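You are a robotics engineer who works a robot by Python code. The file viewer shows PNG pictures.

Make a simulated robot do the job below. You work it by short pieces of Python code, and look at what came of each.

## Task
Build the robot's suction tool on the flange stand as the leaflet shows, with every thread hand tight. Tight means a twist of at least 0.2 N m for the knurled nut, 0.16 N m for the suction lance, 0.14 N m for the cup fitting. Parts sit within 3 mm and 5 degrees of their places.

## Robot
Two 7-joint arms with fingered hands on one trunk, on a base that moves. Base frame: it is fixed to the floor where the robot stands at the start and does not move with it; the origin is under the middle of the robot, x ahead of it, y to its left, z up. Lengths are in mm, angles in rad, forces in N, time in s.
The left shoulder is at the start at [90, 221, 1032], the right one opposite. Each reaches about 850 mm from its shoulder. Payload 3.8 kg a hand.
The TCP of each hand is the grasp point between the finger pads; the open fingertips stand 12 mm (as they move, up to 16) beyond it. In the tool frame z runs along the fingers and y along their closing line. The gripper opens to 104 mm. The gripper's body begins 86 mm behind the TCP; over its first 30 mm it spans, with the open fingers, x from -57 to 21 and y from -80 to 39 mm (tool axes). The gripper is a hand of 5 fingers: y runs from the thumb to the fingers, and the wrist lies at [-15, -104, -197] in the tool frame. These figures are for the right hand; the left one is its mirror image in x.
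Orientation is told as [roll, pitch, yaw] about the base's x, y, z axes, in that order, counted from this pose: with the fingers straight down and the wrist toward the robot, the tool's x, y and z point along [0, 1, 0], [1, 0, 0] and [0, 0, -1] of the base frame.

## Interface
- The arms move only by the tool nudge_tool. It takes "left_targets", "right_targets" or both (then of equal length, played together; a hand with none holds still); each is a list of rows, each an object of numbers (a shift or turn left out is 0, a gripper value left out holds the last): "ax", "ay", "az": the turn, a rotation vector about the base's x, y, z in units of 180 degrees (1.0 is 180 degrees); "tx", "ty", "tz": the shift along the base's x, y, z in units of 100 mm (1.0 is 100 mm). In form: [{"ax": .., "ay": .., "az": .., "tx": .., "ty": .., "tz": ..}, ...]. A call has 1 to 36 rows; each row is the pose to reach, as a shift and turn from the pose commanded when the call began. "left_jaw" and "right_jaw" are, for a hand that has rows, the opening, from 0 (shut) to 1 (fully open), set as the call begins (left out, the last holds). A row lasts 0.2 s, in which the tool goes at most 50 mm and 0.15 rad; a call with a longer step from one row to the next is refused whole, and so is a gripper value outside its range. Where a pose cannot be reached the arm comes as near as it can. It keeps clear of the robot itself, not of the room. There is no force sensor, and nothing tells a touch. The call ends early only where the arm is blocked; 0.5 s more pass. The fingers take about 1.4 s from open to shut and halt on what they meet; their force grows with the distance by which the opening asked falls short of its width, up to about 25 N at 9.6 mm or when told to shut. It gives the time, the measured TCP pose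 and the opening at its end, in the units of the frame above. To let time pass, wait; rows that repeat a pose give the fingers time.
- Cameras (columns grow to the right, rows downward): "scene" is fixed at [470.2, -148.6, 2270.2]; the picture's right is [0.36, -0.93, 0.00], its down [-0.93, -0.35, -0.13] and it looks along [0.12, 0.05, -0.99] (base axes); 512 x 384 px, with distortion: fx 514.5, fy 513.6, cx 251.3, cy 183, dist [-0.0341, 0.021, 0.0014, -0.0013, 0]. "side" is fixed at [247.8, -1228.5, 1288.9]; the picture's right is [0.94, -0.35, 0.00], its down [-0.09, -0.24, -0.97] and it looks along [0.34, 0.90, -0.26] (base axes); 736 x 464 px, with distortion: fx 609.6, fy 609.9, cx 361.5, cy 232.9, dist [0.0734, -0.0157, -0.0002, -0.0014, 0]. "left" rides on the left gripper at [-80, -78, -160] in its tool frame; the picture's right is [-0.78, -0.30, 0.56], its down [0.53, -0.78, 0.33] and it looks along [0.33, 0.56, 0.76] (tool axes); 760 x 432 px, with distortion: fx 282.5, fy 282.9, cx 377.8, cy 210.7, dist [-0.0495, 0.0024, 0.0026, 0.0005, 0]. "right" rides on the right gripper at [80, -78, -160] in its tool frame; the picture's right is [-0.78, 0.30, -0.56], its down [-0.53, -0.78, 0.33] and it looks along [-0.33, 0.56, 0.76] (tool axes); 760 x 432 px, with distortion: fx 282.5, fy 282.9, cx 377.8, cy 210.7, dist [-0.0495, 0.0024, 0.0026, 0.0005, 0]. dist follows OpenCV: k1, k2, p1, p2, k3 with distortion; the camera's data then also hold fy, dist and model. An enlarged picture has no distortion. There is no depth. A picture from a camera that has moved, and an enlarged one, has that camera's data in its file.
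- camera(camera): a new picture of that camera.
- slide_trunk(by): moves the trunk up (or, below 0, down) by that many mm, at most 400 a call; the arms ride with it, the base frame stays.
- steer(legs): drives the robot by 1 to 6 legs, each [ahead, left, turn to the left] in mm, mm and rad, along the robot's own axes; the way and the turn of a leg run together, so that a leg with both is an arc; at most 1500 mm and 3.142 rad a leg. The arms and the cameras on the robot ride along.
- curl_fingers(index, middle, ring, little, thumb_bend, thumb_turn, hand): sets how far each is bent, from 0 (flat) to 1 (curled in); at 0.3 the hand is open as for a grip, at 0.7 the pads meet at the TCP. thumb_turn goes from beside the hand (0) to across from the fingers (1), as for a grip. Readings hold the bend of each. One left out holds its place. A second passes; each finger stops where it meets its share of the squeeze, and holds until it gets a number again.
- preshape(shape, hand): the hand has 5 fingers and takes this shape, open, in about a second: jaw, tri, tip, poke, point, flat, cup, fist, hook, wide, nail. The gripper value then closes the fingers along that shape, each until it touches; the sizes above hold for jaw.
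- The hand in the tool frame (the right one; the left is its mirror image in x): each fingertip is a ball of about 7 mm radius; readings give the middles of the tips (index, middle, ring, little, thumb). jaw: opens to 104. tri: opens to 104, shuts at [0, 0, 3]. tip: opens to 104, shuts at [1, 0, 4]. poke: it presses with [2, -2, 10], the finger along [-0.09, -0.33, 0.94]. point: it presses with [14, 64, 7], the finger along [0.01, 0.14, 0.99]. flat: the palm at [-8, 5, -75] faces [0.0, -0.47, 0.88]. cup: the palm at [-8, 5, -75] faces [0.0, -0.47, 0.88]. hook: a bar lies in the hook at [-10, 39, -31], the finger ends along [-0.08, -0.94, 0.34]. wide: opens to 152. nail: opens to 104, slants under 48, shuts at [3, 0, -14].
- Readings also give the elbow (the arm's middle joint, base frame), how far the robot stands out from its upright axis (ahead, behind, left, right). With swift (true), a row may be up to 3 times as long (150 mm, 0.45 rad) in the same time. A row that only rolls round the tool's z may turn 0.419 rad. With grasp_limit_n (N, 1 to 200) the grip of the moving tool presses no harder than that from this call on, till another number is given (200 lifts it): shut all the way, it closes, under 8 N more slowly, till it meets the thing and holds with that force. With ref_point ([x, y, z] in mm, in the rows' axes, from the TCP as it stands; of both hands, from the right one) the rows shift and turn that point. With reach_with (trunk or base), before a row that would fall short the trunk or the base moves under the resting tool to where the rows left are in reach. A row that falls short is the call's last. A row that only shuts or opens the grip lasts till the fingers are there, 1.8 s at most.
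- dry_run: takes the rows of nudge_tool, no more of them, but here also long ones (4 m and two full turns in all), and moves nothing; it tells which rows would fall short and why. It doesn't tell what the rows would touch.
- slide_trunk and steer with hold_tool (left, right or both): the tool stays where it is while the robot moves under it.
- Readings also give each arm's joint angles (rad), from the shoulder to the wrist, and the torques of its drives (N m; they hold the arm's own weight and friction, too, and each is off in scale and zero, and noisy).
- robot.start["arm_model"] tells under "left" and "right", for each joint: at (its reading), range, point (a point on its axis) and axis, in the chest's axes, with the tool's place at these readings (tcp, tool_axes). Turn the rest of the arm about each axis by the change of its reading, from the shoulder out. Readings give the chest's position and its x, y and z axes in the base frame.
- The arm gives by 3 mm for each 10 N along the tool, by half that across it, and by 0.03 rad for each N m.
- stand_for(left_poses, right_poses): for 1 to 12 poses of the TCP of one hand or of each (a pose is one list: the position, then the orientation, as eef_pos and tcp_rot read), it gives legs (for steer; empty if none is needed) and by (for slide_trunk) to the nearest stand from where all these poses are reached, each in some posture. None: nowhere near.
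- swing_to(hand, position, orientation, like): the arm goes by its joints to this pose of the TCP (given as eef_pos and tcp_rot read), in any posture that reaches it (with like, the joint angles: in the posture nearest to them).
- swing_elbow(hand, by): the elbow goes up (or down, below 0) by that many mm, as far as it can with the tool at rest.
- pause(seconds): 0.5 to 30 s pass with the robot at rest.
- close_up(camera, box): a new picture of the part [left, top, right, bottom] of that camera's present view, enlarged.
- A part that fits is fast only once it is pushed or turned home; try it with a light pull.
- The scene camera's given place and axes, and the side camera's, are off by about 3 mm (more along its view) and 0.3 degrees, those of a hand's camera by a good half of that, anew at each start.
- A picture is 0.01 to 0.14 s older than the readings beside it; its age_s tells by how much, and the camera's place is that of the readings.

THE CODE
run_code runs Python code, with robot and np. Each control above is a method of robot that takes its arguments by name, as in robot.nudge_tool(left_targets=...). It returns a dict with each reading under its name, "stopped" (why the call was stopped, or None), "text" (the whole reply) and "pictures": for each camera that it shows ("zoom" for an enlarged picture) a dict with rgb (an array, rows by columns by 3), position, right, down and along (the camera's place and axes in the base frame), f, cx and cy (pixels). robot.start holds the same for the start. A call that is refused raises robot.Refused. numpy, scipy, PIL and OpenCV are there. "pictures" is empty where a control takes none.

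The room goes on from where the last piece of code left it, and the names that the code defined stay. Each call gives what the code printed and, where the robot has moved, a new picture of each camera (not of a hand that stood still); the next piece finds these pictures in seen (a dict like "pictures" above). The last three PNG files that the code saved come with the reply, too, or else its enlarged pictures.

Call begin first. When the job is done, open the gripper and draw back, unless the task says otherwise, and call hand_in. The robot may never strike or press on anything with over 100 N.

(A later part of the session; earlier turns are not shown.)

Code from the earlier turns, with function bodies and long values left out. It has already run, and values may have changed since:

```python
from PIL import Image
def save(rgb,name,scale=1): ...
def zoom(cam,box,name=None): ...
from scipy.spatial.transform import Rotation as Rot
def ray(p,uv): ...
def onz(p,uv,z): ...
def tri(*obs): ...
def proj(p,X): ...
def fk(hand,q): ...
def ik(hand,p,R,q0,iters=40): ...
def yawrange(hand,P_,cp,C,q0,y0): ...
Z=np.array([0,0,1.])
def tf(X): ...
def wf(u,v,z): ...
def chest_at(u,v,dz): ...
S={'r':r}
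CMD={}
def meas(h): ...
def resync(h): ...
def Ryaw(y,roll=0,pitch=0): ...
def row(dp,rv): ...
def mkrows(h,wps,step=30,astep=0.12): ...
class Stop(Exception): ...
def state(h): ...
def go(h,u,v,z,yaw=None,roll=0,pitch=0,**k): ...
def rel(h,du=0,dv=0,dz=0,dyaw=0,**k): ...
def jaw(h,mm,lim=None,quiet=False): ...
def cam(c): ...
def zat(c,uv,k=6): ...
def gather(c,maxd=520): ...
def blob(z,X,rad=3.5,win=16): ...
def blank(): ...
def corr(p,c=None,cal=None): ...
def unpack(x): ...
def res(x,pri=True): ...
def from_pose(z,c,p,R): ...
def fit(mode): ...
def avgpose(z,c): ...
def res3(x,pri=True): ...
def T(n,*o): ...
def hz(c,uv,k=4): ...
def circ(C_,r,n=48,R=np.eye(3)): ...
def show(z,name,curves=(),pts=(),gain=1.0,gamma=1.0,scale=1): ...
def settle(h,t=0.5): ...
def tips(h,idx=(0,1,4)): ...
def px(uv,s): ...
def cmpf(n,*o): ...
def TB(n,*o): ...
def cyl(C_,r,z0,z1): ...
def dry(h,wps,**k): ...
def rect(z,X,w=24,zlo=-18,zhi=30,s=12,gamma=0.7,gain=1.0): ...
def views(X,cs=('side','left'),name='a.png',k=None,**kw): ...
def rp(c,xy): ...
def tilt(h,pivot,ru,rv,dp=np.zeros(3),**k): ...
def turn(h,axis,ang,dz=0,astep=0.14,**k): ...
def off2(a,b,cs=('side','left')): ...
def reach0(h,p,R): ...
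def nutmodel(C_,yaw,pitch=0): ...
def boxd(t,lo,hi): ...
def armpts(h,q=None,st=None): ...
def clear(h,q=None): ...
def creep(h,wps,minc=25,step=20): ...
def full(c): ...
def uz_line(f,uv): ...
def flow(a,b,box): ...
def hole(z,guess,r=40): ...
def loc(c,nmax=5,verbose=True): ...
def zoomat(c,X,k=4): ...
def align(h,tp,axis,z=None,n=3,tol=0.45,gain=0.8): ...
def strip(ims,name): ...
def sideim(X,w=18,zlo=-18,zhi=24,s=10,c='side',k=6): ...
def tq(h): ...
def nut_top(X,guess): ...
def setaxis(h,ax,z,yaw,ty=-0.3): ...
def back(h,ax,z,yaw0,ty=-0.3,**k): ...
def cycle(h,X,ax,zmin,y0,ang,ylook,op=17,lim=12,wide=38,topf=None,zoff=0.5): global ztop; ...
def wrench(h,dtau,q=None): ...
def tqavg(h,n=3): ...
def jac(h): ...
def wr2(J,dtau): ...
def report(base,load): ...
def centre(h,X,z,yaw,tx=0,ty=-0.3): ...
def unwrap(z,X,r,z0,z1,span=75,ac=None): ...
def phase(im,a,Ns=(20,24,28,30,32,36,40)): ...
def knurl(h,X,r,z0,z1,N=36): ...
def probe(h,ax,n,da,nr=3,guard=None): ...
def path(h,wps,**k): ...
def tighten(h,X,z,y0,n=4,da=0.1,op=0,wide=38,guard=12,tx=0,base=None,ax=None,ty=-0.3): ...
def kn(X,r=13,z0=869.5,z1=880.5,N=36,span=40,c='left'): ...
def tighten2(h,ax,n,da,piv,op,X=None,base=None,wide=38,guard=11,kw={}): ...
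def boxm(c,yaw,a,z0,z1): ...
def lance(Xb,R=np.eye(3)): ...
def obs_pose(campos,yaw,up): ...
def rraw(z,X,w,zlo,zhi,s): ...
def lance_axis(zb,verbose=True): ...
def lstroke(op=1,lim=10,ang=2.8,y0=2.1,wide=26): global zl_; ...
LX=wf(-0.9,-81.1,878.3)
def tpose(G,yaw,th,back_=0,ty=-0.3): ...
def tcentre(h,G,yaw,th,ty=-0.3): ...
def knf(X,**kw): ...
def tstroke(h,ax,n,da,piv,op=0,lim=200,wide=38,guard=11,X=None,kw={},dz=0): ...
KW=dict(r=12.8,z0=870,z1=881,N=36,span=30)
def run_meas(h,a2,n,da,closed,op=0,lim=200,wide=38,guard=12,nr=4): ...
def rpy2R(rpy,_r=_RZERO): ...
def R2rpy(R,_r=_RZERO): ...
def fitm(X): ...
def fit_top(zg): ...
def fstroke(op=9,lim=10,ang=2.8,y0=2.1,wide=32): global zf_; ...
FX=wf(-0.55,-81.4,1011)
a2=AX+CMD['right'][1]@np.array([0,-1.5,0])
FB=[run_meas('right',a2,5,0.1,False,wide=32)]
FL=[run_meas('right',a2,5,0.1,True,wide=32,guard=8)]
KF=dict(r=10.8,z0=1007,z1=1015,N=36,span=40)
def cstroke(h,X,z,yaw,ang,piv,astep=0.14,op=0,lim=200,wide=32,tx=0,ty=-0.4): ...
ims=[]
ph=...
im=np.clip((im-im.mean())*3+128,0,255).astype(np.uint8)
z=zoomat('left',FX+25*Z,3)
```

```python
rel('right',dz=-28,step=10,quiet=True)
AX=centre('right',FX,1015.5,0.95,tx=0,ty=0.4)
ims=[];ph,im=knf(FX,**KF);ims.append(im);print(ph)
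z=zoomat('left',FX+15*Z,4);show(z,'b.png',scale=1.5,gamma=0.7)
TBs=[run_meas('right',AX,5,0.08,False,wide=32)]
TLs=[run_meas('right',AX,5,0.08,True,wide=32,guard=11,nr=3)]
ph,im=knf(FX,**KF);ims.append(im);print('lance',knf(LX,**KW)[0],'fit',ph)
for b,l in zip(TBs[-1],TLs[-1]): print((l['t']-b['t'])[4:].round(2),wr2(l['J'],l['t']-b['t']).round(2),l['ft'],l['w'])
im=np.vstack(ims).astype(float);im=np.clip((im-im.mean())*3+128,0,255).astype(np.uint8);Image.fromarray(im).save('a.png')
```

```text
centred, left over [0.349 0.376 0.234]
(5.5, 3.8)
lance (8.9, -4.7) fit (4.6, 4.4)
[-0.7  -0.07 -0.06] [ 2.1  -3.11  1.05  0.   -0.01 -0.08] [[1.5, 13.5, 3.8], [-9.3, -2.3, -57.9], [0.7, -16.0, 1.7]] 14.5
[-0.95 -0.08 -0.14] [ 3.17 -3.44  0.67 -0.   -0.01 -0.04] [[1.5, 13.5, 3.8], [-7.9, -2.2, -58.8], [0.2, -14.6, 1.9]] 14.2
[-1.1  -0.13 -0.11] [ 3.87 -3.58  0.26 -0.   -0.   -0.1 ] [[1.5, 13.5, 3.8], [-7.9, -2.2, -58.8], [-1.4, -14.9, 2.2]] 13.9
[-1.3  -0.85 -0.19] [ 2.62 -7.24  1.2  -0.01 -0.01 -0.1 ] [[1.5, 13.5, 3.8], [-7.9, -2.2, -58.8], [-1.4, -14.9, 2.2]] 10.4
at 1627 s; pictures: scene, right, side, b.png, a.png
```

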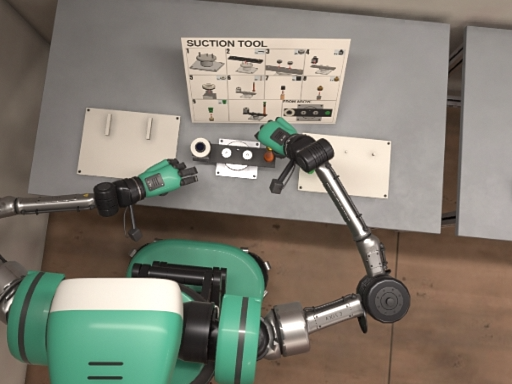

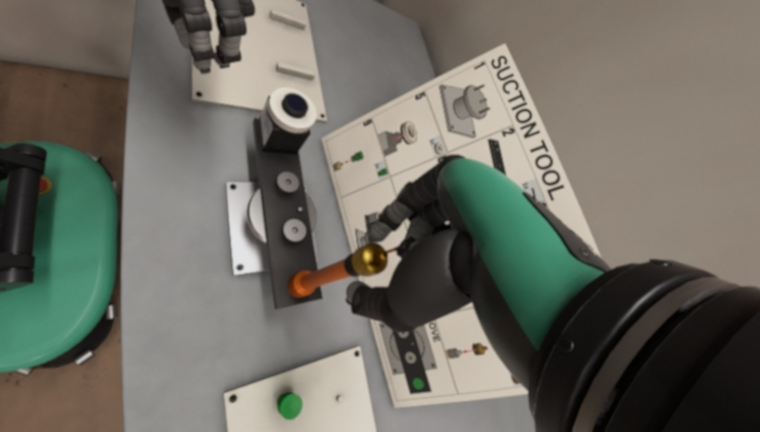

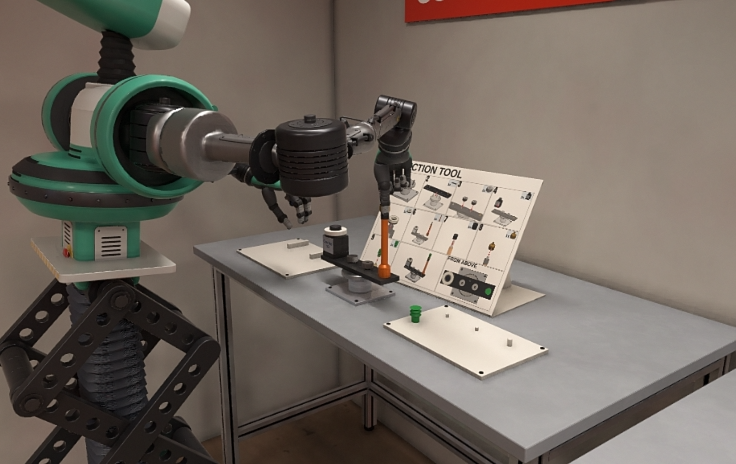

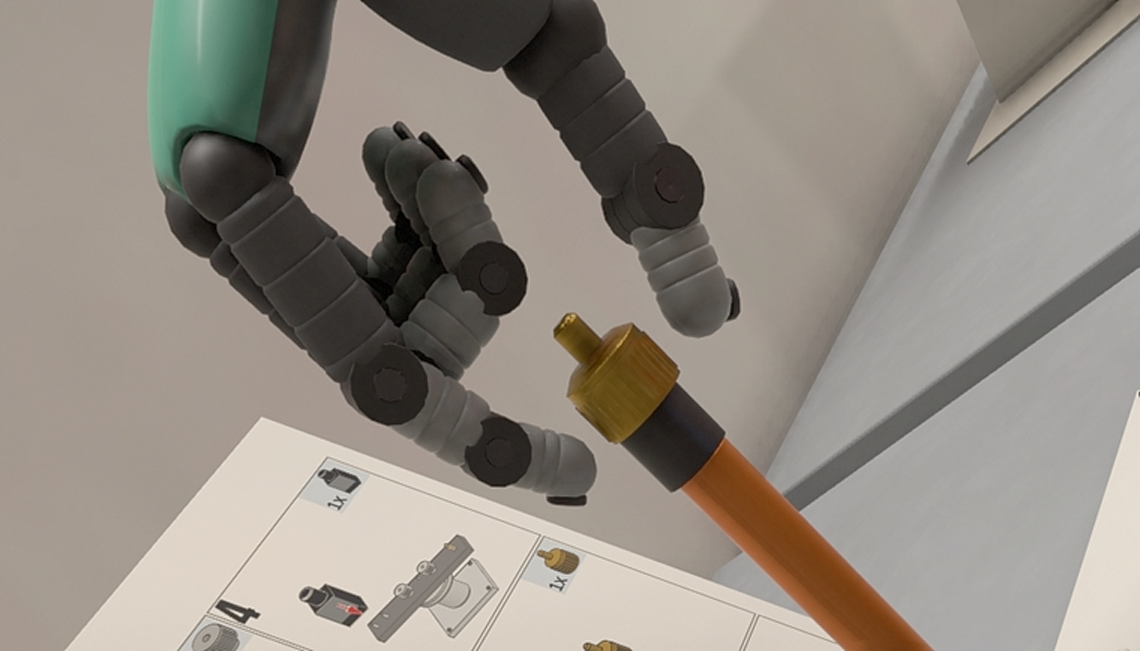

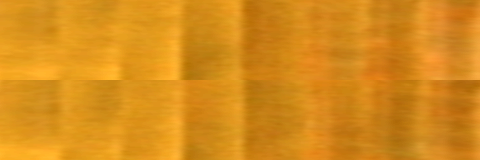

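```python
rel('right',dz=30,quiet=True)
S['r']=robot.preshape(shape='tri',hand='right');jaw('right',32)
rel('right',dz=-29,step=10,quiet=True)
ims=[];ph,im=knf(FX,**KF);ims.append(im);print(ph)
for tx in (1.0,2.0):
    AX=centre('right',FX,1015.0,0.95,tx=tx,ty=-0.4)
    a2=AX+CMD['right'][1]@np.array([0,-1.5,0])
    FB.append(run_meas('right',a2,6,0.1,False,wide=32))
    FL.append(run_meas('right',a2,6,0.1,True,wide=32,guard=8))
    ph,im=knf(FX,**KF);ims.append(im);print('lance',knf(LX,**KW)[0],'fit',ph)
    for b,l in zip(FB[-1],FL[-1]): print((l['t']-b['t'])[4:].round(2),wr2(l['J'],l['t']-b['t']).round(2),l['ft'],l['w'])
im=np.vstack(ims).astype(float);im=np.clip((im-im.mean())*3+128,0,255).astype(np.uint8);Image.fromarray(im).save('a.png')
```

```text
right uvz [  -1.02   -81.852 1046.   ] yaw 0.951 err uvz [ 1.542 -0.172  1.51 ] rot(mrad) [-6.  3.  1.] w 32.7 [[7.4, 22.4, 4.0], [-8.5, 23.0, 3.6], [-25.0, -6.6, -54.5], [-35.7, -7.8, -62.3], [-0.1, -23.6, 3.1]]
(4.3, 4.3)
centred, left over [-0.302  0.011  0.072]
lance (8.9, -4.7) fit (4.8, -4.6)
[-0.44 -0.2  -0.02] [ 1.01 -1.8  -0.37 -0.01 -0.   -0.07] [[9.2, 10.3, 2.5], [-8.8, 15.0, 3.9], [0.3, -14.3, 1.0]] 11.2
[-0.64 -0.04 -0.08] [ 2.14 -2.47  1.21 -0.01  0.   -0.04] [[10.0, 9.6, 3.3], [-9.2, 13.6, 4.0], [0.2, -14.7, 2.2]] 12.0
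[-0.96  0.06 -0.05] [ 3.93 -2.33  0.2   0.   -0.   -0.13] [[10.0, 9.6, 3.3], [-9.0, 15.9, 4.6], [-2.7, -14.0, 1.9]] 12.4
[-0.6  -1.31 -0.16] [-1.03 -7.11  0.51 -0.01  0.   -0.06] [[11.9, 10.0, 4.3], [-9.7, 11.9, 3.4], [-0.3, -12.3, 2.2]] 4.6
centred, left over [ 0.047 -0.038  0.024]
lance (9.2, -5.0) fit (3.2, 4.8)
[-0.57  0.38 -0.02] [ 2.63 -1.48  2.33  0.   -0.01 -0.09] [[8.7, 10.6, 3.0], [-8.0, 16.5, 3.8], [0.0, -13.5, 2.6]] 12.2
[-1.03  0.8  -0.04] [ 5.71 -0.6   2.13 -0.   -0.01 -0.12] [[7.7, 10.2, 2.6], [-8.2, 16.7, 3.6], [-1.5, -13.7, 3.2]] 12.9
[-1.01  0.6  -0.02] [ 4.96 -1.37  2.35  0.01 -0.01 -0.13] [[9.5, 10.0, 1.6], [-10.1, 16.6, 3.7], [-2.2, -12.3, 2.3]] 12.3
[-1.1  -0.24 -0.04] [ 3.39 -4.37  2.04  0.   -0.   -0.18] [[10.8, 10.8, 2.6], [-10.8, 15.6, 3.2], [-2.9, -12.3, 1.8]] 9.5
[-0.21 -2.22 -0.2 ] [ -4.66 -10.23  -0.16   0.01   0.    -0.1 ] [[7.8, 7.4, 3.5], [-9.0, 9.5, 2.2], [12.4, 4.8, -3.1]] 6.4
at 1685 s; pictures: scene, right, side, a.png
```

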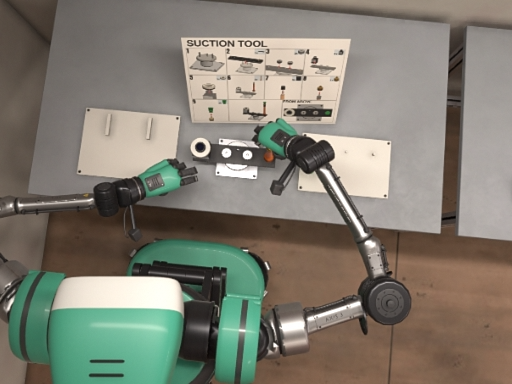

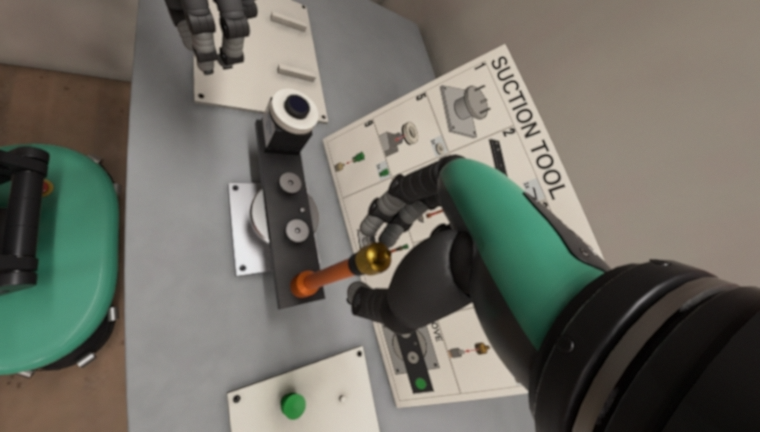

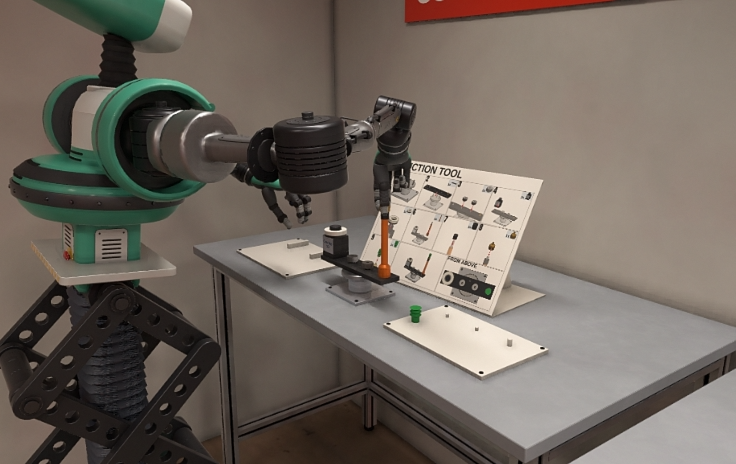

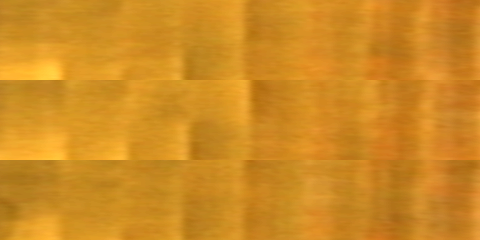

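```python
ims=[];ph,im=knf(FX,**KF);ims.append(im);print(ph)
for tx in (-1.2,-1.2):
    AX=centre('right',FX,1015.0,0.95,tx=tx,ty=-0.4)
    a2=AX+CMD['right'][1]@np.array([0,-1.5,0])
    FB.append(run_meas('right',a2,6,0.1,False,wide=32))
    FL.append(run_meas('right',a2,6,0.1,True,wide=32,guard=10))
    ph,im=knf(FX,**KF);ims.append(im);print('lance',knf(LX,**KW)[0],'fit',ph)
    for b,l in zip(FB[-1],FL[-1]): print((l['t']-b['t'])[4:].round(2),wr2(l['J'],l['t']-b['t']).round(2),l['ft'],l['w'])
im=np.vstack(ims).astype(float);im=np.clip((im-im.mean())*3+128,0,255).astype(np.uint8);Image.fromarray(im).save('a.png')
```

```text
(3.3, 4.6)
centred, left over [-0.024 -0.297 -0.943]
lance (9.6, -4.5) fit (3.6, -4.4)
[ 0.62 -0.41  0.13] [-3.87 -0.52  1.4   0.01 -0.01 -0.04] [[9.2, 13.4, 3.6], [-8.8, 10.2, 2.3], [-2.0, -13.9, 2.0]] 11.7
[ 1.07 -0.07  0.22] [-5.01  1.44  2.55  0.01 -0.01 -0.05] [[9.1, 13.5, 4.2], [-7.6, 9.3, 3.0], [-0.6, -14.3, 1.9]] 11.2
[0.99 0.39 0.25] [-3.58  2.88  2.55  0.02 -0.   -0.07] [[9.7, 15.4, 4.2], [-8.7, 6.3, 2.1], [-0.9, -12.8, 1.2]] 10.7
[2.32 0.37 0.39] [-9.29  6.49  1.48  0.   -0.01 -0.  ] [[8.5, 16.5, 4.3], [-8.9, 3.0, 1.4], [0.3, -12.0, 1.2]] 2.9
centred, left over [-0.66  -0.522  0.143]
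lance (9.1, -4.3) fit (5.2, 4.8)
[ 0.24 -0.05  0.07] [-1.19  0.2   0.66  0.   -0.   -0.04] [[8.2, 15.4, 4.5], [-9.7, 10.8, 3.6], [-1.4, -13.8, 1.4]] 12.2
[ 0.6  -0.01  0.12] [-2.49  1.46  0.37  0.01 -0.   -0.02] [[9.2, 14.8, 4.4], [-9.2, 10.9, 3.5], [-2.0, -13.6, 1.7]] 10.7
[0.84 0.09 0.22] [-3.47  2.43  0.48  0.   -0.01 -0.09] [[9.2, 15.0, 4.3], [-9.8, 8.2, 3.2], [-3.3, -11.5, 2.2]] 11.2
[1.48 0.45 0.22] [-5.26  4.85  0.9   0.01  0.    0.05] [[5.0, 16.1, 4.2], [-9.9, 4.5, 2.1], [-2.5, -11.5, 1.8]] 9.6
at 1737 s; pictures: scene, right, side, a.png
```

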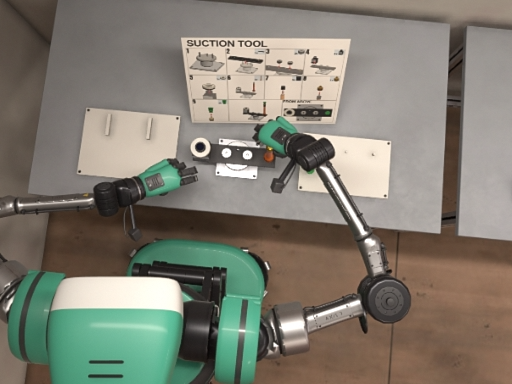

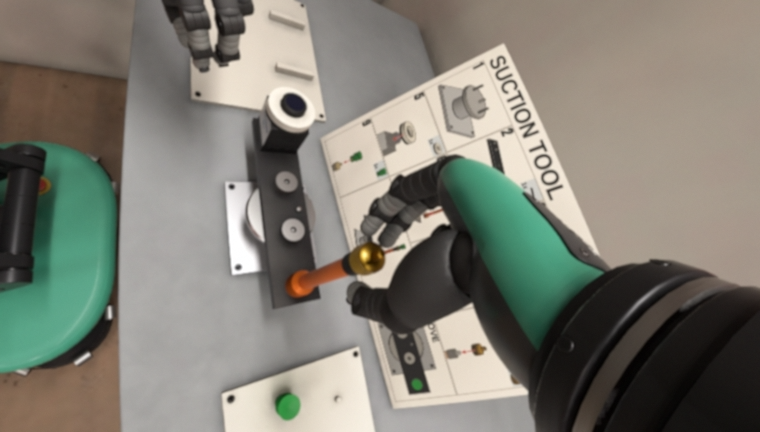

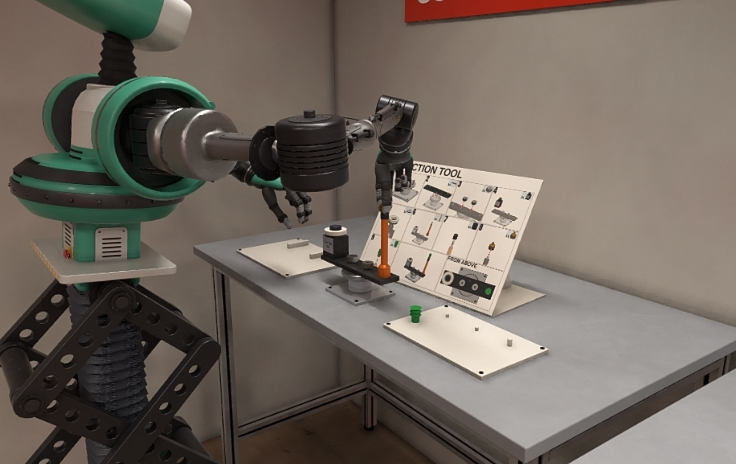

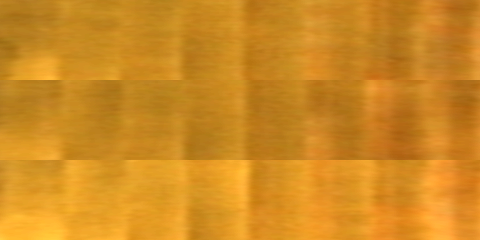

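```python
def fbstroke(h,X,z,yaw,n=7,da=0.08,piv=1.0,k=0.22,tx=0.0,base=None,wide=32,guard=9.5):
    AX=centre(h,X,z,yaw,tx=tx,ty=-0.4);a2=AX+CMD[h][1]@np.array([0,-piv,0]);start=CMD[h]
    if base is None:
        turn(h,a2,0.1,quiet=True);turn(h,a2,-0.1,quiet=True);base=[dict(t=tqavg(h,4))]
        for i in range(n):
            turn(h,a2,-da,quiet=True,astep=0.1);base.append(dict(t=tqavg(h,4)))
        turn(h,a2,n*da,quiet=True)
    turn(h,a2,0.1,quiet=True);turn(h,a2,-0.1,quiet=True)
    jaw(h,0,lim=200,quiet=True);tot=0
    try:
        for i in range(n+1):
            w=wr2(jac(h),tqavg(h,3)-base[i]['t']);p,R=CMD[h];fx=w[:3]@R[:,0];fy=w[:3]@R[:,1]
            ft=[S['r'][h+'_fingertips'][j] for j in(0,1,4)];wd=S['r'][h+'_grip_width']
            print(i,'T %.2f fx %.1f fy %.1f fz %.1f shift %.1f'%(w[5],fx,fy,w[2],tot),ft,wd)
            if i==n or wd<guard or abs(fx)>6.5: break
            sh=float(np.clip(k*fx,-1,1));tot+=sh;d=sh*R[:,0];a2=a2+d
            dR=Rot.from_euler('z',-da).as_matrix()
            path(h,[(a2+dR@(p+d-a2),dR@R)],quiet=True)
    except Stop:
        jaw(h,wide,quiet=True);S['r']=robot.pause(seconds=0.8);resync(h);raise
    jaw(h,wide,quiet=True);path(h,[start],quiet=True)
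    return base
ims=[];ph,im=knf(FX,**KF);ims.append(im);print(ph)
bs=None
for rep in range(2):
    bs=fbstroke('right',FX,1015,0.95,base=bs)
    ph,im=knf(FX,**KF);ims.append(im);print('lance',knf(LX,**KW)[0],'fit',ph)
im=np.vstack(ims).astype(float);im=np.clip((im-im.mean())*3+128,0,255).astype(np.uint8);Image.fromarray(im).save('a.png')
```

```text
(5.6, 4.8)
centred, left over [ 0.125 -0.279 -0.038]
0 T -0.01 fx 0.4 fy -0.5 fz 0.1 shift 0.0 [[10.8, 11.6, 4.1], [-7.9, 12.4, 2.9], [-0.5, -16.1, 2.1]] 11.9
1 T -0.08 fx 1.7 fy -1.1 fz 1.5 shift 0.1 [[5.9, 13.4, 3.9], [-9.0, 10.4, 2.4], [-0.9, -16.5, 1.7]] 10.8
2 T -0.09 fx -0.1 fy -0.4 fz 4.2 shift 0.5 [[5.9, 13.4, 3.9], [-10.3, 9.2, 3.7], [-2.9, -16.4, 2.3]] 10.8
3 T -0.12 fx 0.5 fy -0.6 fz 3.8 shift 0.5 [[5.9, 13.4, 3.9], [-10.3, 9.2, 3.7], [-2.5, -15.9, 2.0]] 10.8
4 T -0.13 fx -0.2 fy -0.6 fz 2.1 shift 0.5 [[7.2, 12.6, 3.9], [-9.8, 11.3, 3.0], [-0.7, -16.6, 1.8]] 10.7
5 T -0.01 fx 3.0 fy -0.3 fz 1.8 shift 0.5 [[11.6, 12.2, 4.4], [-9.2, 9.6, 3.0], [-0.1, -15.1, 1.7]] 9.2
lance (8.8, -4.2) fit (3.0, -4.2)
centred, left over [0.572 0.103 0.078]
0 T 0.02 fx 1.0 fy 1.7 fz 0.1 shift 0.0 [[8.6, 14.3, 2.5], [-7.8, 12.5, 3.5], [0.3, -15.2, 2.4]] 14.4
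1 T -0.04 fx 1.9 fy 1.4 fz 0.9 shift 0.2 [[9.8, 12.8, 3.4], [-10.1, 12.0, 3.0], [-1.0, -13.4, 2.2]] 13.7
2 T -0.10 fx 1.6 fy 1.0 fz 0.7 shift 0.6 [[7.6, 14.1, 4.1], [-10.1, 12.0, 3.0], [-1.5, -13.9, 1.7]] 13.1
3 T -0.11 fx 1.6 fy 0.6 fz -1.1 shift 1.0 [[7.6, 14.1, 4.1], [-10.1, 12.0, 3.0], [2.3, -13.9, 1.6]] 13.8
4 T -0.11 fx 0.2 fy 0.7 fz -0.9 shift 1.3 [[6.8, 13.4, 2.9], [-9.7, 13.3, 3.6], [-0.4, -14.4, 1.8]] 13.9
5 T -0.12 fx -1.7 fy 1.6 fz -0.3 shift 1.4 [[6.8, 13.4, 2.9], [-9.7, 13.3, 3.6], [-2.1, -14.2, 1.7]] 13.8
6 T -0.11 fx -1.3 fy 1.9 fz -0.6 shift 1.0 [[10.0, 11.7, 3.3], [-10.1, 12.2, 2.7], [-0.9, -14.0, 2.1]] 11.6
7 T -0.11 fx -1.0 fy 1.0 fz -0.8 shift 0.7 [[8.9, 12.9, 4.5], [-10.0, 11.7, 4.3], [-2.1, -13.8, 2.2]] 11.8
lance (9.0, -4.3) fit (3.3, -4.5)
at 1783 s; pictures: scene, side, a.png
```

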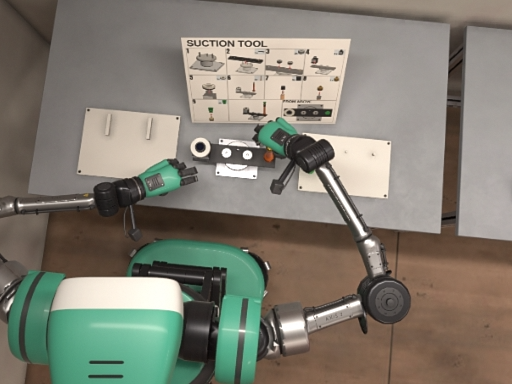

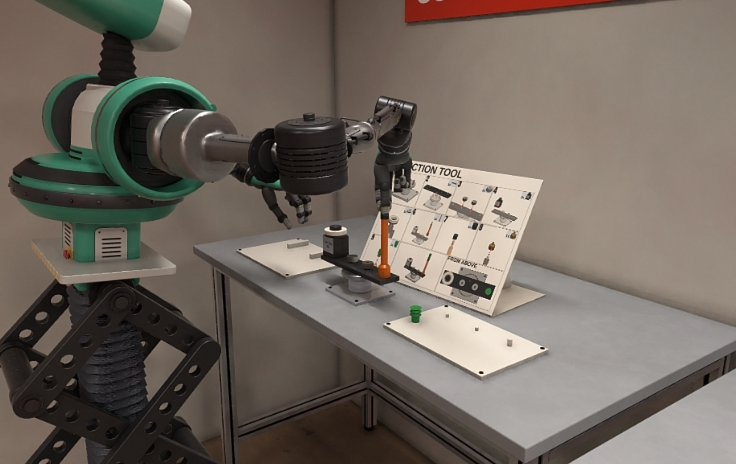

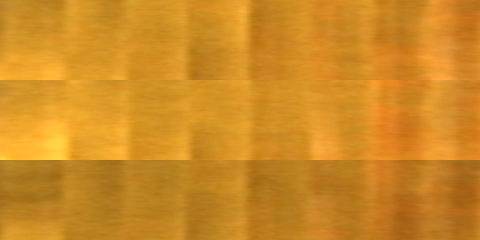

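```python
st=S['r'];C=np.array(st['chest axes']).T;cp=np.array(st['chest position']);q=np.array(st['right_joint angles']);print(q)
GF=wf(-0.55,-81.4,1011.5)
for th in (0.8,1.2,1.571):
    p,R=tpose(GF,0.6,th);q,ok=ik('right',C.T@(p-cp),C.T@R,q)
qq=q
for yaw in (0.6,0.9,0.6,0.3,0,-0.3,-0.6,-0.9):
    p,R=tpose(GF,yaw,1.571);qq,ok=ik('right',C.T@(p-cp),C.T@R,qq);print(yaw,ok,qq.round(2),clear('right',qq))
```

```text
[ 1.62   1.302 -1.41   1.937  1.805 -1.065 -0.36 ]
0.6 True [ 0.91  0.99 -0.92  1.16  2.81 -1.46 -0.18] sh [-437.  -70. 1178.] el [-295. -301. 1066.] wr [  27. -307.  996.] {'upper': 241, 'elbow': 221, 'fore': 156, 'wrist': 141, 'hand': 146, 'cam': 261}
0.9 True [ 1.12  0.71 -1.    0.73  2.67 -1.88 -0.19] sh [-437.  -70. 1178.] el [-226. -242. 1067.] wr [  92. -289.  996.] {'upper': 219, 'elbow': 199, 'fore': 156, 'wrist': 141, 'hand': 146, 'cam': 261}
0.6 True [ 0.89  0.98 -0.9   1.16  2.8  -1.46 -0.17] sh [-437.  -70. 1178.] el [-296. -300. 1064.] wr [  27. -307.  996.] {'upper': 240, 'elbow': 220, 'fore': 156, 'wrist': 141, 'hand': 146, 'cam': 261}
0.3 True [ 0.44  1.11 -0.49  1.5   2.78 -1.08 -0.15] sh [-437.  -70. 1178.] el [-365. -325. 1052.] wr [ -41. -305.  996.] {'upper': 268, 'elbow': 248, 'fore': 156, 'wrist': 141, 'hand': 146, 'cam': 261}
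0 True [-0.04  1.13 -0.07  1.79  2.8  -0.7  -0.18] sh [-437.  -70. 1178.] el [-427. -333. 1048.] wr [-105. -283.  996.] {'upper': 306, 'elbow': 286, 'fore': 156, 'wrist': 141, 'hand': 146, 'cam': 261}
-0.3 True [-0.37  1.04  0.17  2.05  2.81 -0.31 -0.26] sh [-437.  -70. 1178.] el [-476. -325. 1038.] wr [-160. -243.  996.] {'upper': 338, 'elbow': 318, 'fore': 156, 'wrist': 141, 'hand': 146, 'cam': 261}
-0.6 True [-0.46  0.87  0.19  2.26  2.73  0.08 -0.34] sh [-437.  -70. 1178.] el [-511. -297. 1008.] wr [-201. -188.  996.] {'upper': 350, 'elbow': 330, 'fore': 159, 'wrist': 144, 'hand': 148, 'cam': 261}
-0.9 True [-0.41  0.63  0.05  2.39  2.56  0.44 -0.45] sh [-437.  -70. 1178.] el [-528. -244.  960.] wr [-223. -124.  996.] {'upper': 343, 'elbow': 323, 'fore': 165, 'wrist': 150, 'hand': 150, 'cam': 261}
at 1783 s; pictures: none, as the robot has not moved
```

```python
def qstroke(h,X,z,yaw,angs=(0.4,0.52),tx=0.0,wide=32,pre=0):
    AX=centre(h,X,z,yaw,tx=tx,ty=-0.4);start=CMD[h]
    jaw(h,0,lim=200,quiet=True);print('  grip',[S['r'][h+'_fingertips'][j] for j in(0,1,4)],S['r'][h+'_grip_width']);ta=tq(h)
    p,R=CMD[h];rows=[{'az':float(-a/np.pi)} for a in angs]
    r=robot.nudge_tool(**{h+'_targets':rows});S['r']=r
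    CMD[h]=(p,Rot.from_euler('z',-angs[-1]).as_matrix()@R)
    print('  end',r['stopped'],state(h),[r[h+'_fingertips'][j] for j in(0,1,4)],(tq(h)-ta)[4:].round(2))
    jaw(h,wide,quiet=True)
    if r['stopped']: S['r']=robot.pause(seconds=0.8);resync(h)
    path(h,[start],quiet=True)
ims=[];ph,im=knf(FX,**KF);ims.append(im);print(ph)
for rep in range(3):
    qstroke('right',FX,1015,0.95,tx=0.2)
    ph,im=knf(FX,**KF);ims.append(im);print('lance',knf(LX,**KW)[0],'fit',ph)
im=np.vstack(ims).astype(float);im=np.clip((im-im.mean())*3+128,0,255).astype(np.uint8);Image.fromarray(im).save('a.png')
```

```text
(3.3, -4.5)
centred, left over [-0.65  -0.989 -0.43 ]
  grip [[9.2, 12.2, 4.3], [-7.6, 11.5, 2.6], [0.8, -14.0, 1.8]] 14.8
  end None right uvz [  -2.633  -81.305 1015.3  ] yaw 0.432 err uvz [-0.88   1.992  1.258] rot(mrad) [1. 6. 2.] w 13.4 [[9.0, 12.6, 4.2], [-9.9, 13.0, 3.9], [-3.5, -14.5, 2.0]] [-1.35  0.13 -0.13]
lance (9.1, -4.3) fit (3.8, 4.9)
centred, left over [ 0.448 -0.015 -0.22 ]
  grip [[8.8, 13.7, 4.1], [-7.7, 13.1, 3.5], [-0.7, -12.6, 2.8]] 11.9
  end None right uvz [  -0.445  -84.291 1014.7  ] yaw 0.424 err uvz [ 0.525 -0.627  0.142] rot(mrad) [ 2.  7. -6.] w 10.2 [[11.1, 13.3, 4.0], [-10.2, 9.1, 1.5], [-5.5, -12.2, 1.6]] [-0.71  0.45  0.12]
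lance (8.6, -4.1) fit (3.4, -4.7)
centred, left over [-0.049 -0.356 -0.335]
  grip [[9.3, 12.7, 4.9], [-8.7, 14.1, 2.7], [-1.4, -15.0, 3.0]] 12.3
  end None right uvz [  -1.695  -81.666 1014.9  ] yaw 0.434 err uvz [0.276 1.123 1.032] rot(mrad) [0. 1. 4.] w 11.5 [[10.6, 10.8, 4.2], [-8.7, 15.0, 3.3], [-3.8, -14.3, 2.8]] [-1.35 -0.46  0.07]
lance (8.8, -4.3) fit (4.0, 4.3)
at 1805 s; pictures: scene, side, a.png
```

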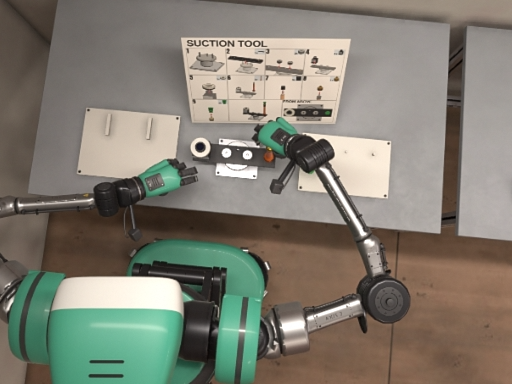

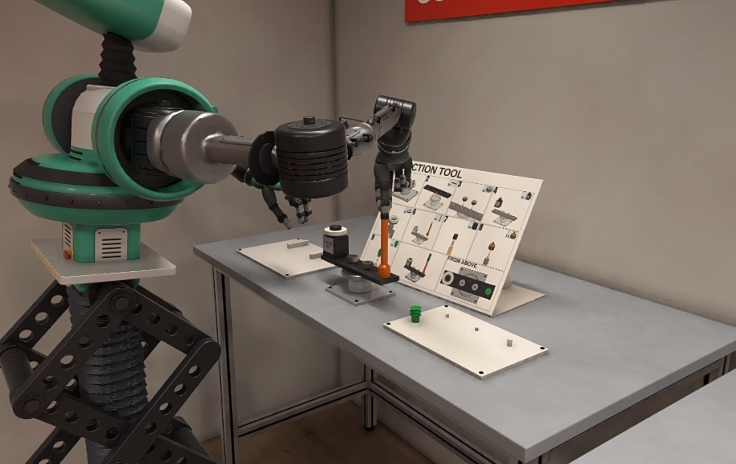

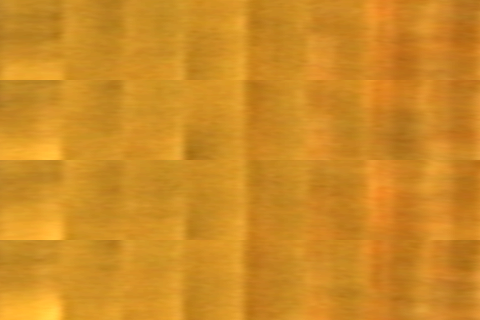

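```python
def qmeas(h,closed,ang=0.4,op=0,lim=200,wide=32,n=4):
    start=CMD[h];p,R=start
    turn(h,p,0.1,quiet=True);turn(h,p,-0.1,quiet=True)
    if closed: jaw(h,op,lim=lim,quiet=True)
    r=robot.nudge_tool(**{h+'_targets':[{'az':float(-ang/np.pi)}]});S['r']=r
    CMD[h]=(p,Rot.from_euler('z',-ang).as_matrix()@R)
    ts=[tq(h)];cl=[r['clock']];ft=[r[h+'_fingertips'][j] for j in(0,1,4)];wd=r[h+'_grip_width'];J=jac(h)
    for i in range(n-1):
        S['r']=robot.nudge_tool(**{h+'_targets':[{}]});ts.append(tq(h));cl.append(S['r']['clock'])
    if closed: jaw(h,wide,quiet=True)
    path(h,[start],quiet=True)
    return dict(t=np.array(ts),J=J,ft=ft,w=wd,cl=np.array(cl)-cl[0],R=Rot.from_euler('z',-ang).as_matrix()@R)
AX=centre('right',FX,1015,0.95,tx=0.1,ty=-0.4)
QB=[qmeas('right',False) for i in range(2)]
tb=np.mean([b['t'] for b in QB],(0,1));print('base',tb.round(2),'sd',np.std(np.vstack([b['t'] for b in QB]),0).round(3))
QL=[]
for op,lim in((0,200),(0,200),(0,200),(9,10),(7,16)):
    l=qmeas('right',True,op=op,lim=lim);QL.append(l)
    ws=np.array([wr2(l['J'],t-tb) for t in l['t']])
    print(op,lim,'T',ws[:,5].round(2),'fx',(ws[:,:3]@l['R'][:,0]).round(1),'dt7',(l['t'][:,6]-tb[6]).round(2),l['ft'],l['w'])
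print(l['cl'],'fit',knf(FX,**KF)[0])
```

```text
centred, left over [-0.453 -0.147  0.193]
base [10.45  0.76  8.38 -0.45 -0.07  0.66 -0.03] sd [0.353 0.352 0.158 0.186 0.058 0.049 0.025]
0 200 T [-0.14 -0.08 -0.04 -0.14] fx [0.  0.1 2.  3.5] dt7 [0.14 0.1  0.15 0.29] [[8.7, 13.5, 3.2], [-7.9, 12.1, 3.4], [-5.2, -13.5, 2.5]] 13.5
0 200 T [-0.09  0.   -0.07 -0.05] fx [3.2 3.7 4.1 5.3] dt7 [0.19 0.15 0.23 0.26] [[9.1, 14.0, 3.9], [-8.9, 10.2, 2.0], [-4.9, -12.1, 2.6]] 11.5
0 200 T [-0.05 -0.04 -0.06 -0.09] fx [-1.6 -0.7 -0.5 -0.7] dt7 [-0.01  0.02  0.05  0.06] [[9.5, 10.5, 4.2], [-8.7, 13.9, 3.6], [-3.7, -15.1, 2.3]] 11.2
9 10 T [-0.08  0.01 -0.04 -0.07] fx [ 0.6  0.6 -0.   0.2] dt7 [0.11 0.05 0.06 0.1 ] [[9.0, 14.6, 5.2], [-9.1, 13.0, 3.2], [-2.3, -14.7, 2.4]] 15.7
7 16 T [-0.04 -0.04 -0.08 -0.13] fx [-1.2 -1.5 -1.7 -1.7] dt7 [0.01 0.02 0.04 0.08] [[8.5, 11.9, 3.6], [-8.2, 12.6, 4.3], [-2.9, -15.7, 1.8]] 13.4
[0.  0.4 0.7 1. ] fit (4.2, 3.2)
at 1850 s; pictures: scene, side, 4411_zoom.png, 4412_zoom.png, 4413_zoom.png
```

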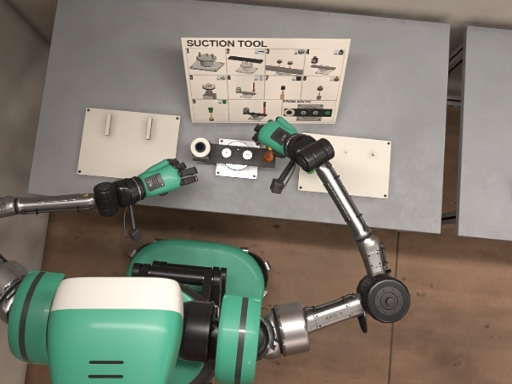

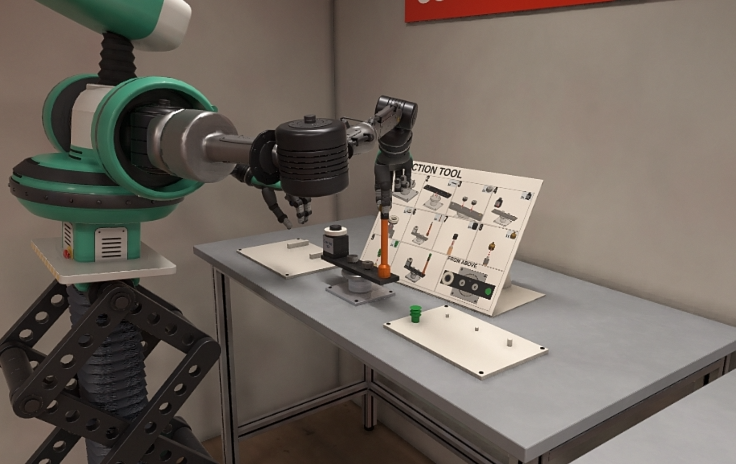

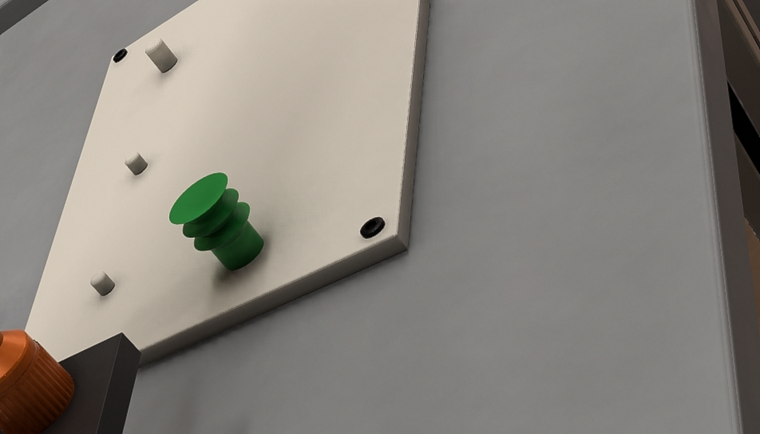

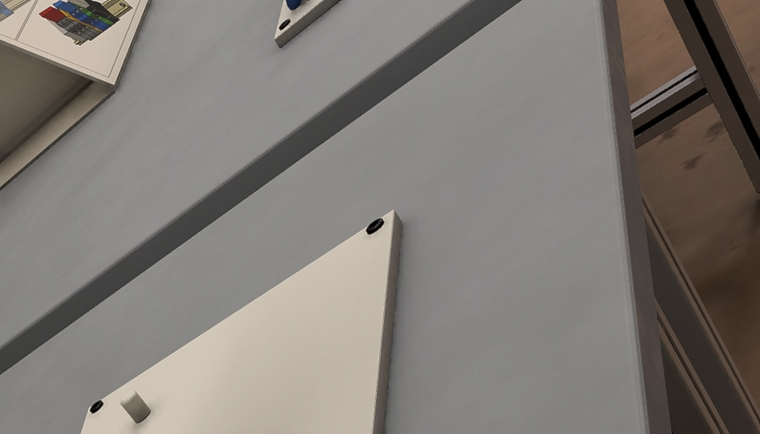

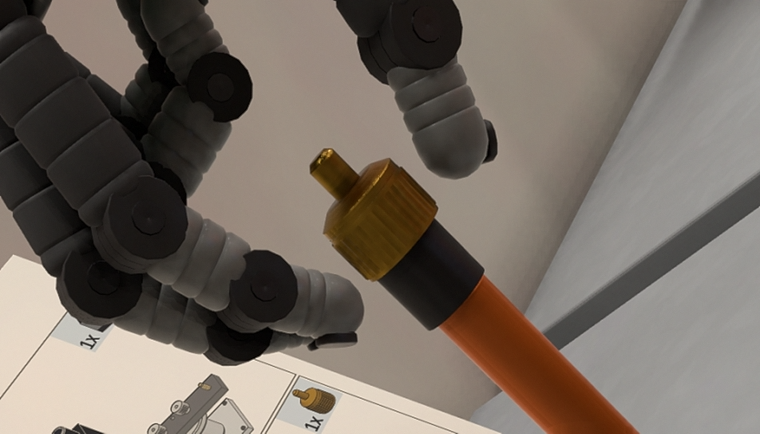

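```python
st=S['r'];C=np.array(st['chest axes']).T;cp=np.array(st['chest position']);q=np.array(st['right_joint angles'])
THS=1.25
for th in (0.4,0.8,THS):
    p,R=tpose(GF,0.6,th);q,ok=ik('right',C.T@(p-cp),C.T@R,q)
for yaw in (0.6,0.9,0.6,0.3,0,-0.3):
    p,R=tpose(GF,yaw,THS);q,ok=ik('right',C.T@(p-cp),C.T@R,q);print(yaw,ok,q.round(2),clear('right',q))
rel('right',dz=40,step=15,quiet=True)
path('right',[(wf(10,-150,1060),Ryaw(0.6))],step=20)
S['r']=robot.preshape(shape='tip',hand='right');jaw('right',40)
wps=[tpose(GF+35*Z,0.5,0.6,70),tpose(GF+5*Z,0.5,THS,50)]
dry('right',wps)
```

```text
0.6 True [ 1.28  1.14 -1.37  1.31  2.81 -1.3  -0.34] sh [-436.  -70. 1180.] el [-298. -323. 1128.] wr [  24. -302. 1061.] {'upper': 300, 'elbow': 280, 'fore': 220, 'wrist': 205, 'hand': 162, 'cam': 309}
0.9 True [ 1.36  0.88 -1.38  0.95  2.73 -1.69 -0.4 ] sh [-436.  -70. 1180.] el [-236. -276. 1119.] wr [  88. -285. 1061.] {'upper': 272, 'elbow': 252, 'fore': 220, 'wrist': 205, 'hand': 162, 'cam': 309}
0.6 True [ 1.26  1.14 -1.34  1.31  2.8  -1.3  -0.33] sh [-436.  -70. 1180.] el [-298. -323. 1127.] wr [  23. -302. 1061.] {'upper': 298, 'elbow': 278, 'fore': 220, 'wrist': 205, 'hand': 162, 'cam': 309}
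0.3 True [ 0.92  1.35 -1.03  1.62  2.8  -0.93 -0.26] sh [-436.  -70. 1180.] el [-361. -349. 1130.] wr [ -43. -299. 1061.] {'upper': 329, 'elbow': 309, 'fore': 220, 'wrist': 205, 'hand': 162, 'cam': 309}
0 True [-0.1   1.45 -0.07  1.91  2.81 -0.53 -0.2 ] sh [-436.  -70. 1180.] el [-414. -359. 1139.] wr [-105. -277. 1061.] {'upper': 366, 'elbow': 346, 'fore': 220, 'wrist': 205, 'hand': 162, 'cam': 309}
-0.3 True [-0.85  1.37  0.63  2.16  2.47 -0.13  0.16] sh [-436.  -70. 1180.] el [-455. -359. 1137.] wr [-158. -237. 1061.] {'upper': 390, 'elbow': 370, 'fore': 220, 'wrist': 205, 'hand': 162, 'cam': 309}
right uvz [   9.856 -150.271 1062.7  ] yaw 0.597 err uvz [-0.144 -0.271  2.7  ] rot(mrad) [ 4.  3. -3.] w 31.7
right uvz [  10.129 -150.035 1062.5  ] yaw 0.601 err uvz [ 0.129 -0.035  2.5  ] rot(mrad) [-0.  2.  1.] w 39.3 [[0.3, 26.9, 4.6], [-8.9, -3.8, -46.4], [-25.1, -7.0, -54.9], [-35.2, -8.6, -62.6], [0.3, -28.0, 3.1]]
every row is in reach
right fingertips at the last pose, as now bent (base frame): [[773.0, -114.0, 1018.0], [787.0, -173.0, 1025.0], [794.0, -184.0, 1013.0], [800.0, -192.0, 1004.0], [735.0, -154.0, 1018.0]]
at 1856 s; pictures: scene, right, side
```

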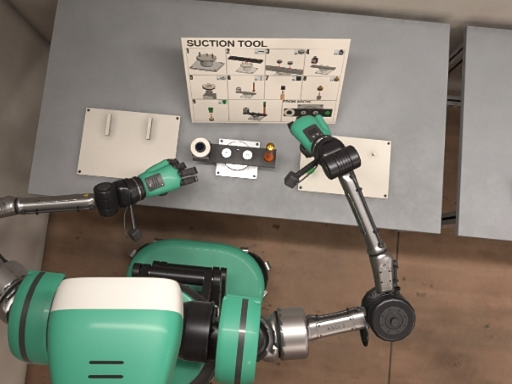

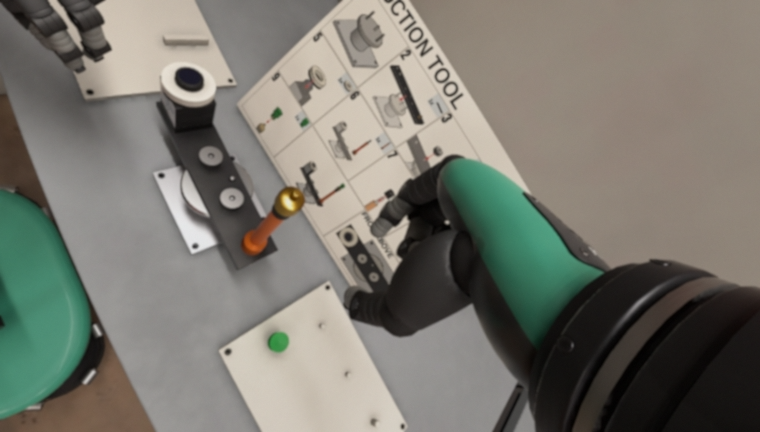

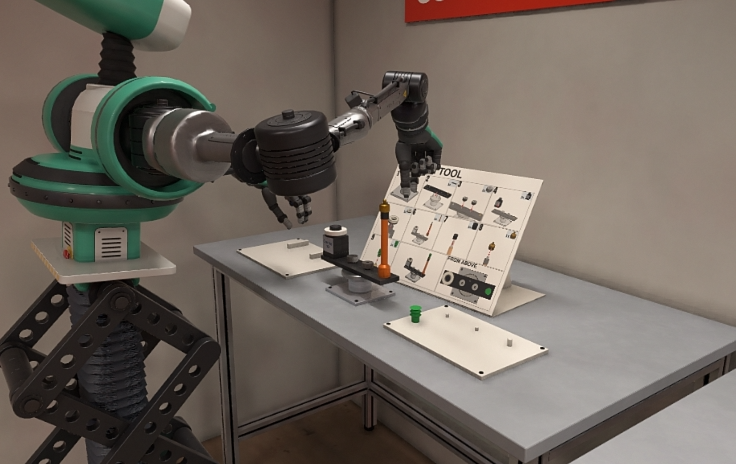

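```python
THS=1.1
path('right',[tpose(GF+35*Z,0.6,0.6,70),tpose(GF,0.7,THS,45)],step=20,hold=1)
print(S['r']['right_joint angles'],clear('right'))
hp=loc('right');d=CMD['right'][0]-hp[0]
p_,R_=tpose(GF+d,0.7,THS,0,ty=0.3)
path('right',[(p_,R_)],step=10,hold=1)
AX=tcentre('right',GF,0.7,THS,ty=0.3)
print([tf(t) for t in tips('right',(0,4))])
z=zoomat('left',FX+5*Z,4);show(z,'b.png',scale=1.5,gamma=0.7)
z=zoomat('scene',FX,6);show(z,'a.png',scale=2,gamma=0.7)
```

```text
right uvz [  31.58 -119.11 1014.6 ] yaw 0.707 err uvz [ 1.073 -0.373  1.286] rot(mrad) [-0. -3.  7.] w 39.3
[1.349, 0.97, -1.295, 0.99, 2.616, -1.539, -0.393] sh [-436.  -70. 1180.] el [-255. -295. 1127.] wr [  71. -324. 1091.] {'upper': 285, 'elbow': 265, 'fore': 250, 'wrist': 235, 'hand': 164, 'cam': 328}
loc right ['sNR', 'sFL'] rms 0.05 tcp [  32.267 -117.874 1014.817] vs cmd [1.76  0.864 1.503]
right uvz [   1.066  -82.943 1013.8  ] yaw 0.709 err uvz [0.85  1.855 1.988] rot(mrad) [-4. -3.  9.] w 39.3
left over [ 0.914 -1.523  0.405]
[array([  18.369,  -62.015, 1011.064]), array([ -22.429,  -98.776, 1011.75 ])]
at 1860 s; pictures: scene, right, side, b.png, a.png
```

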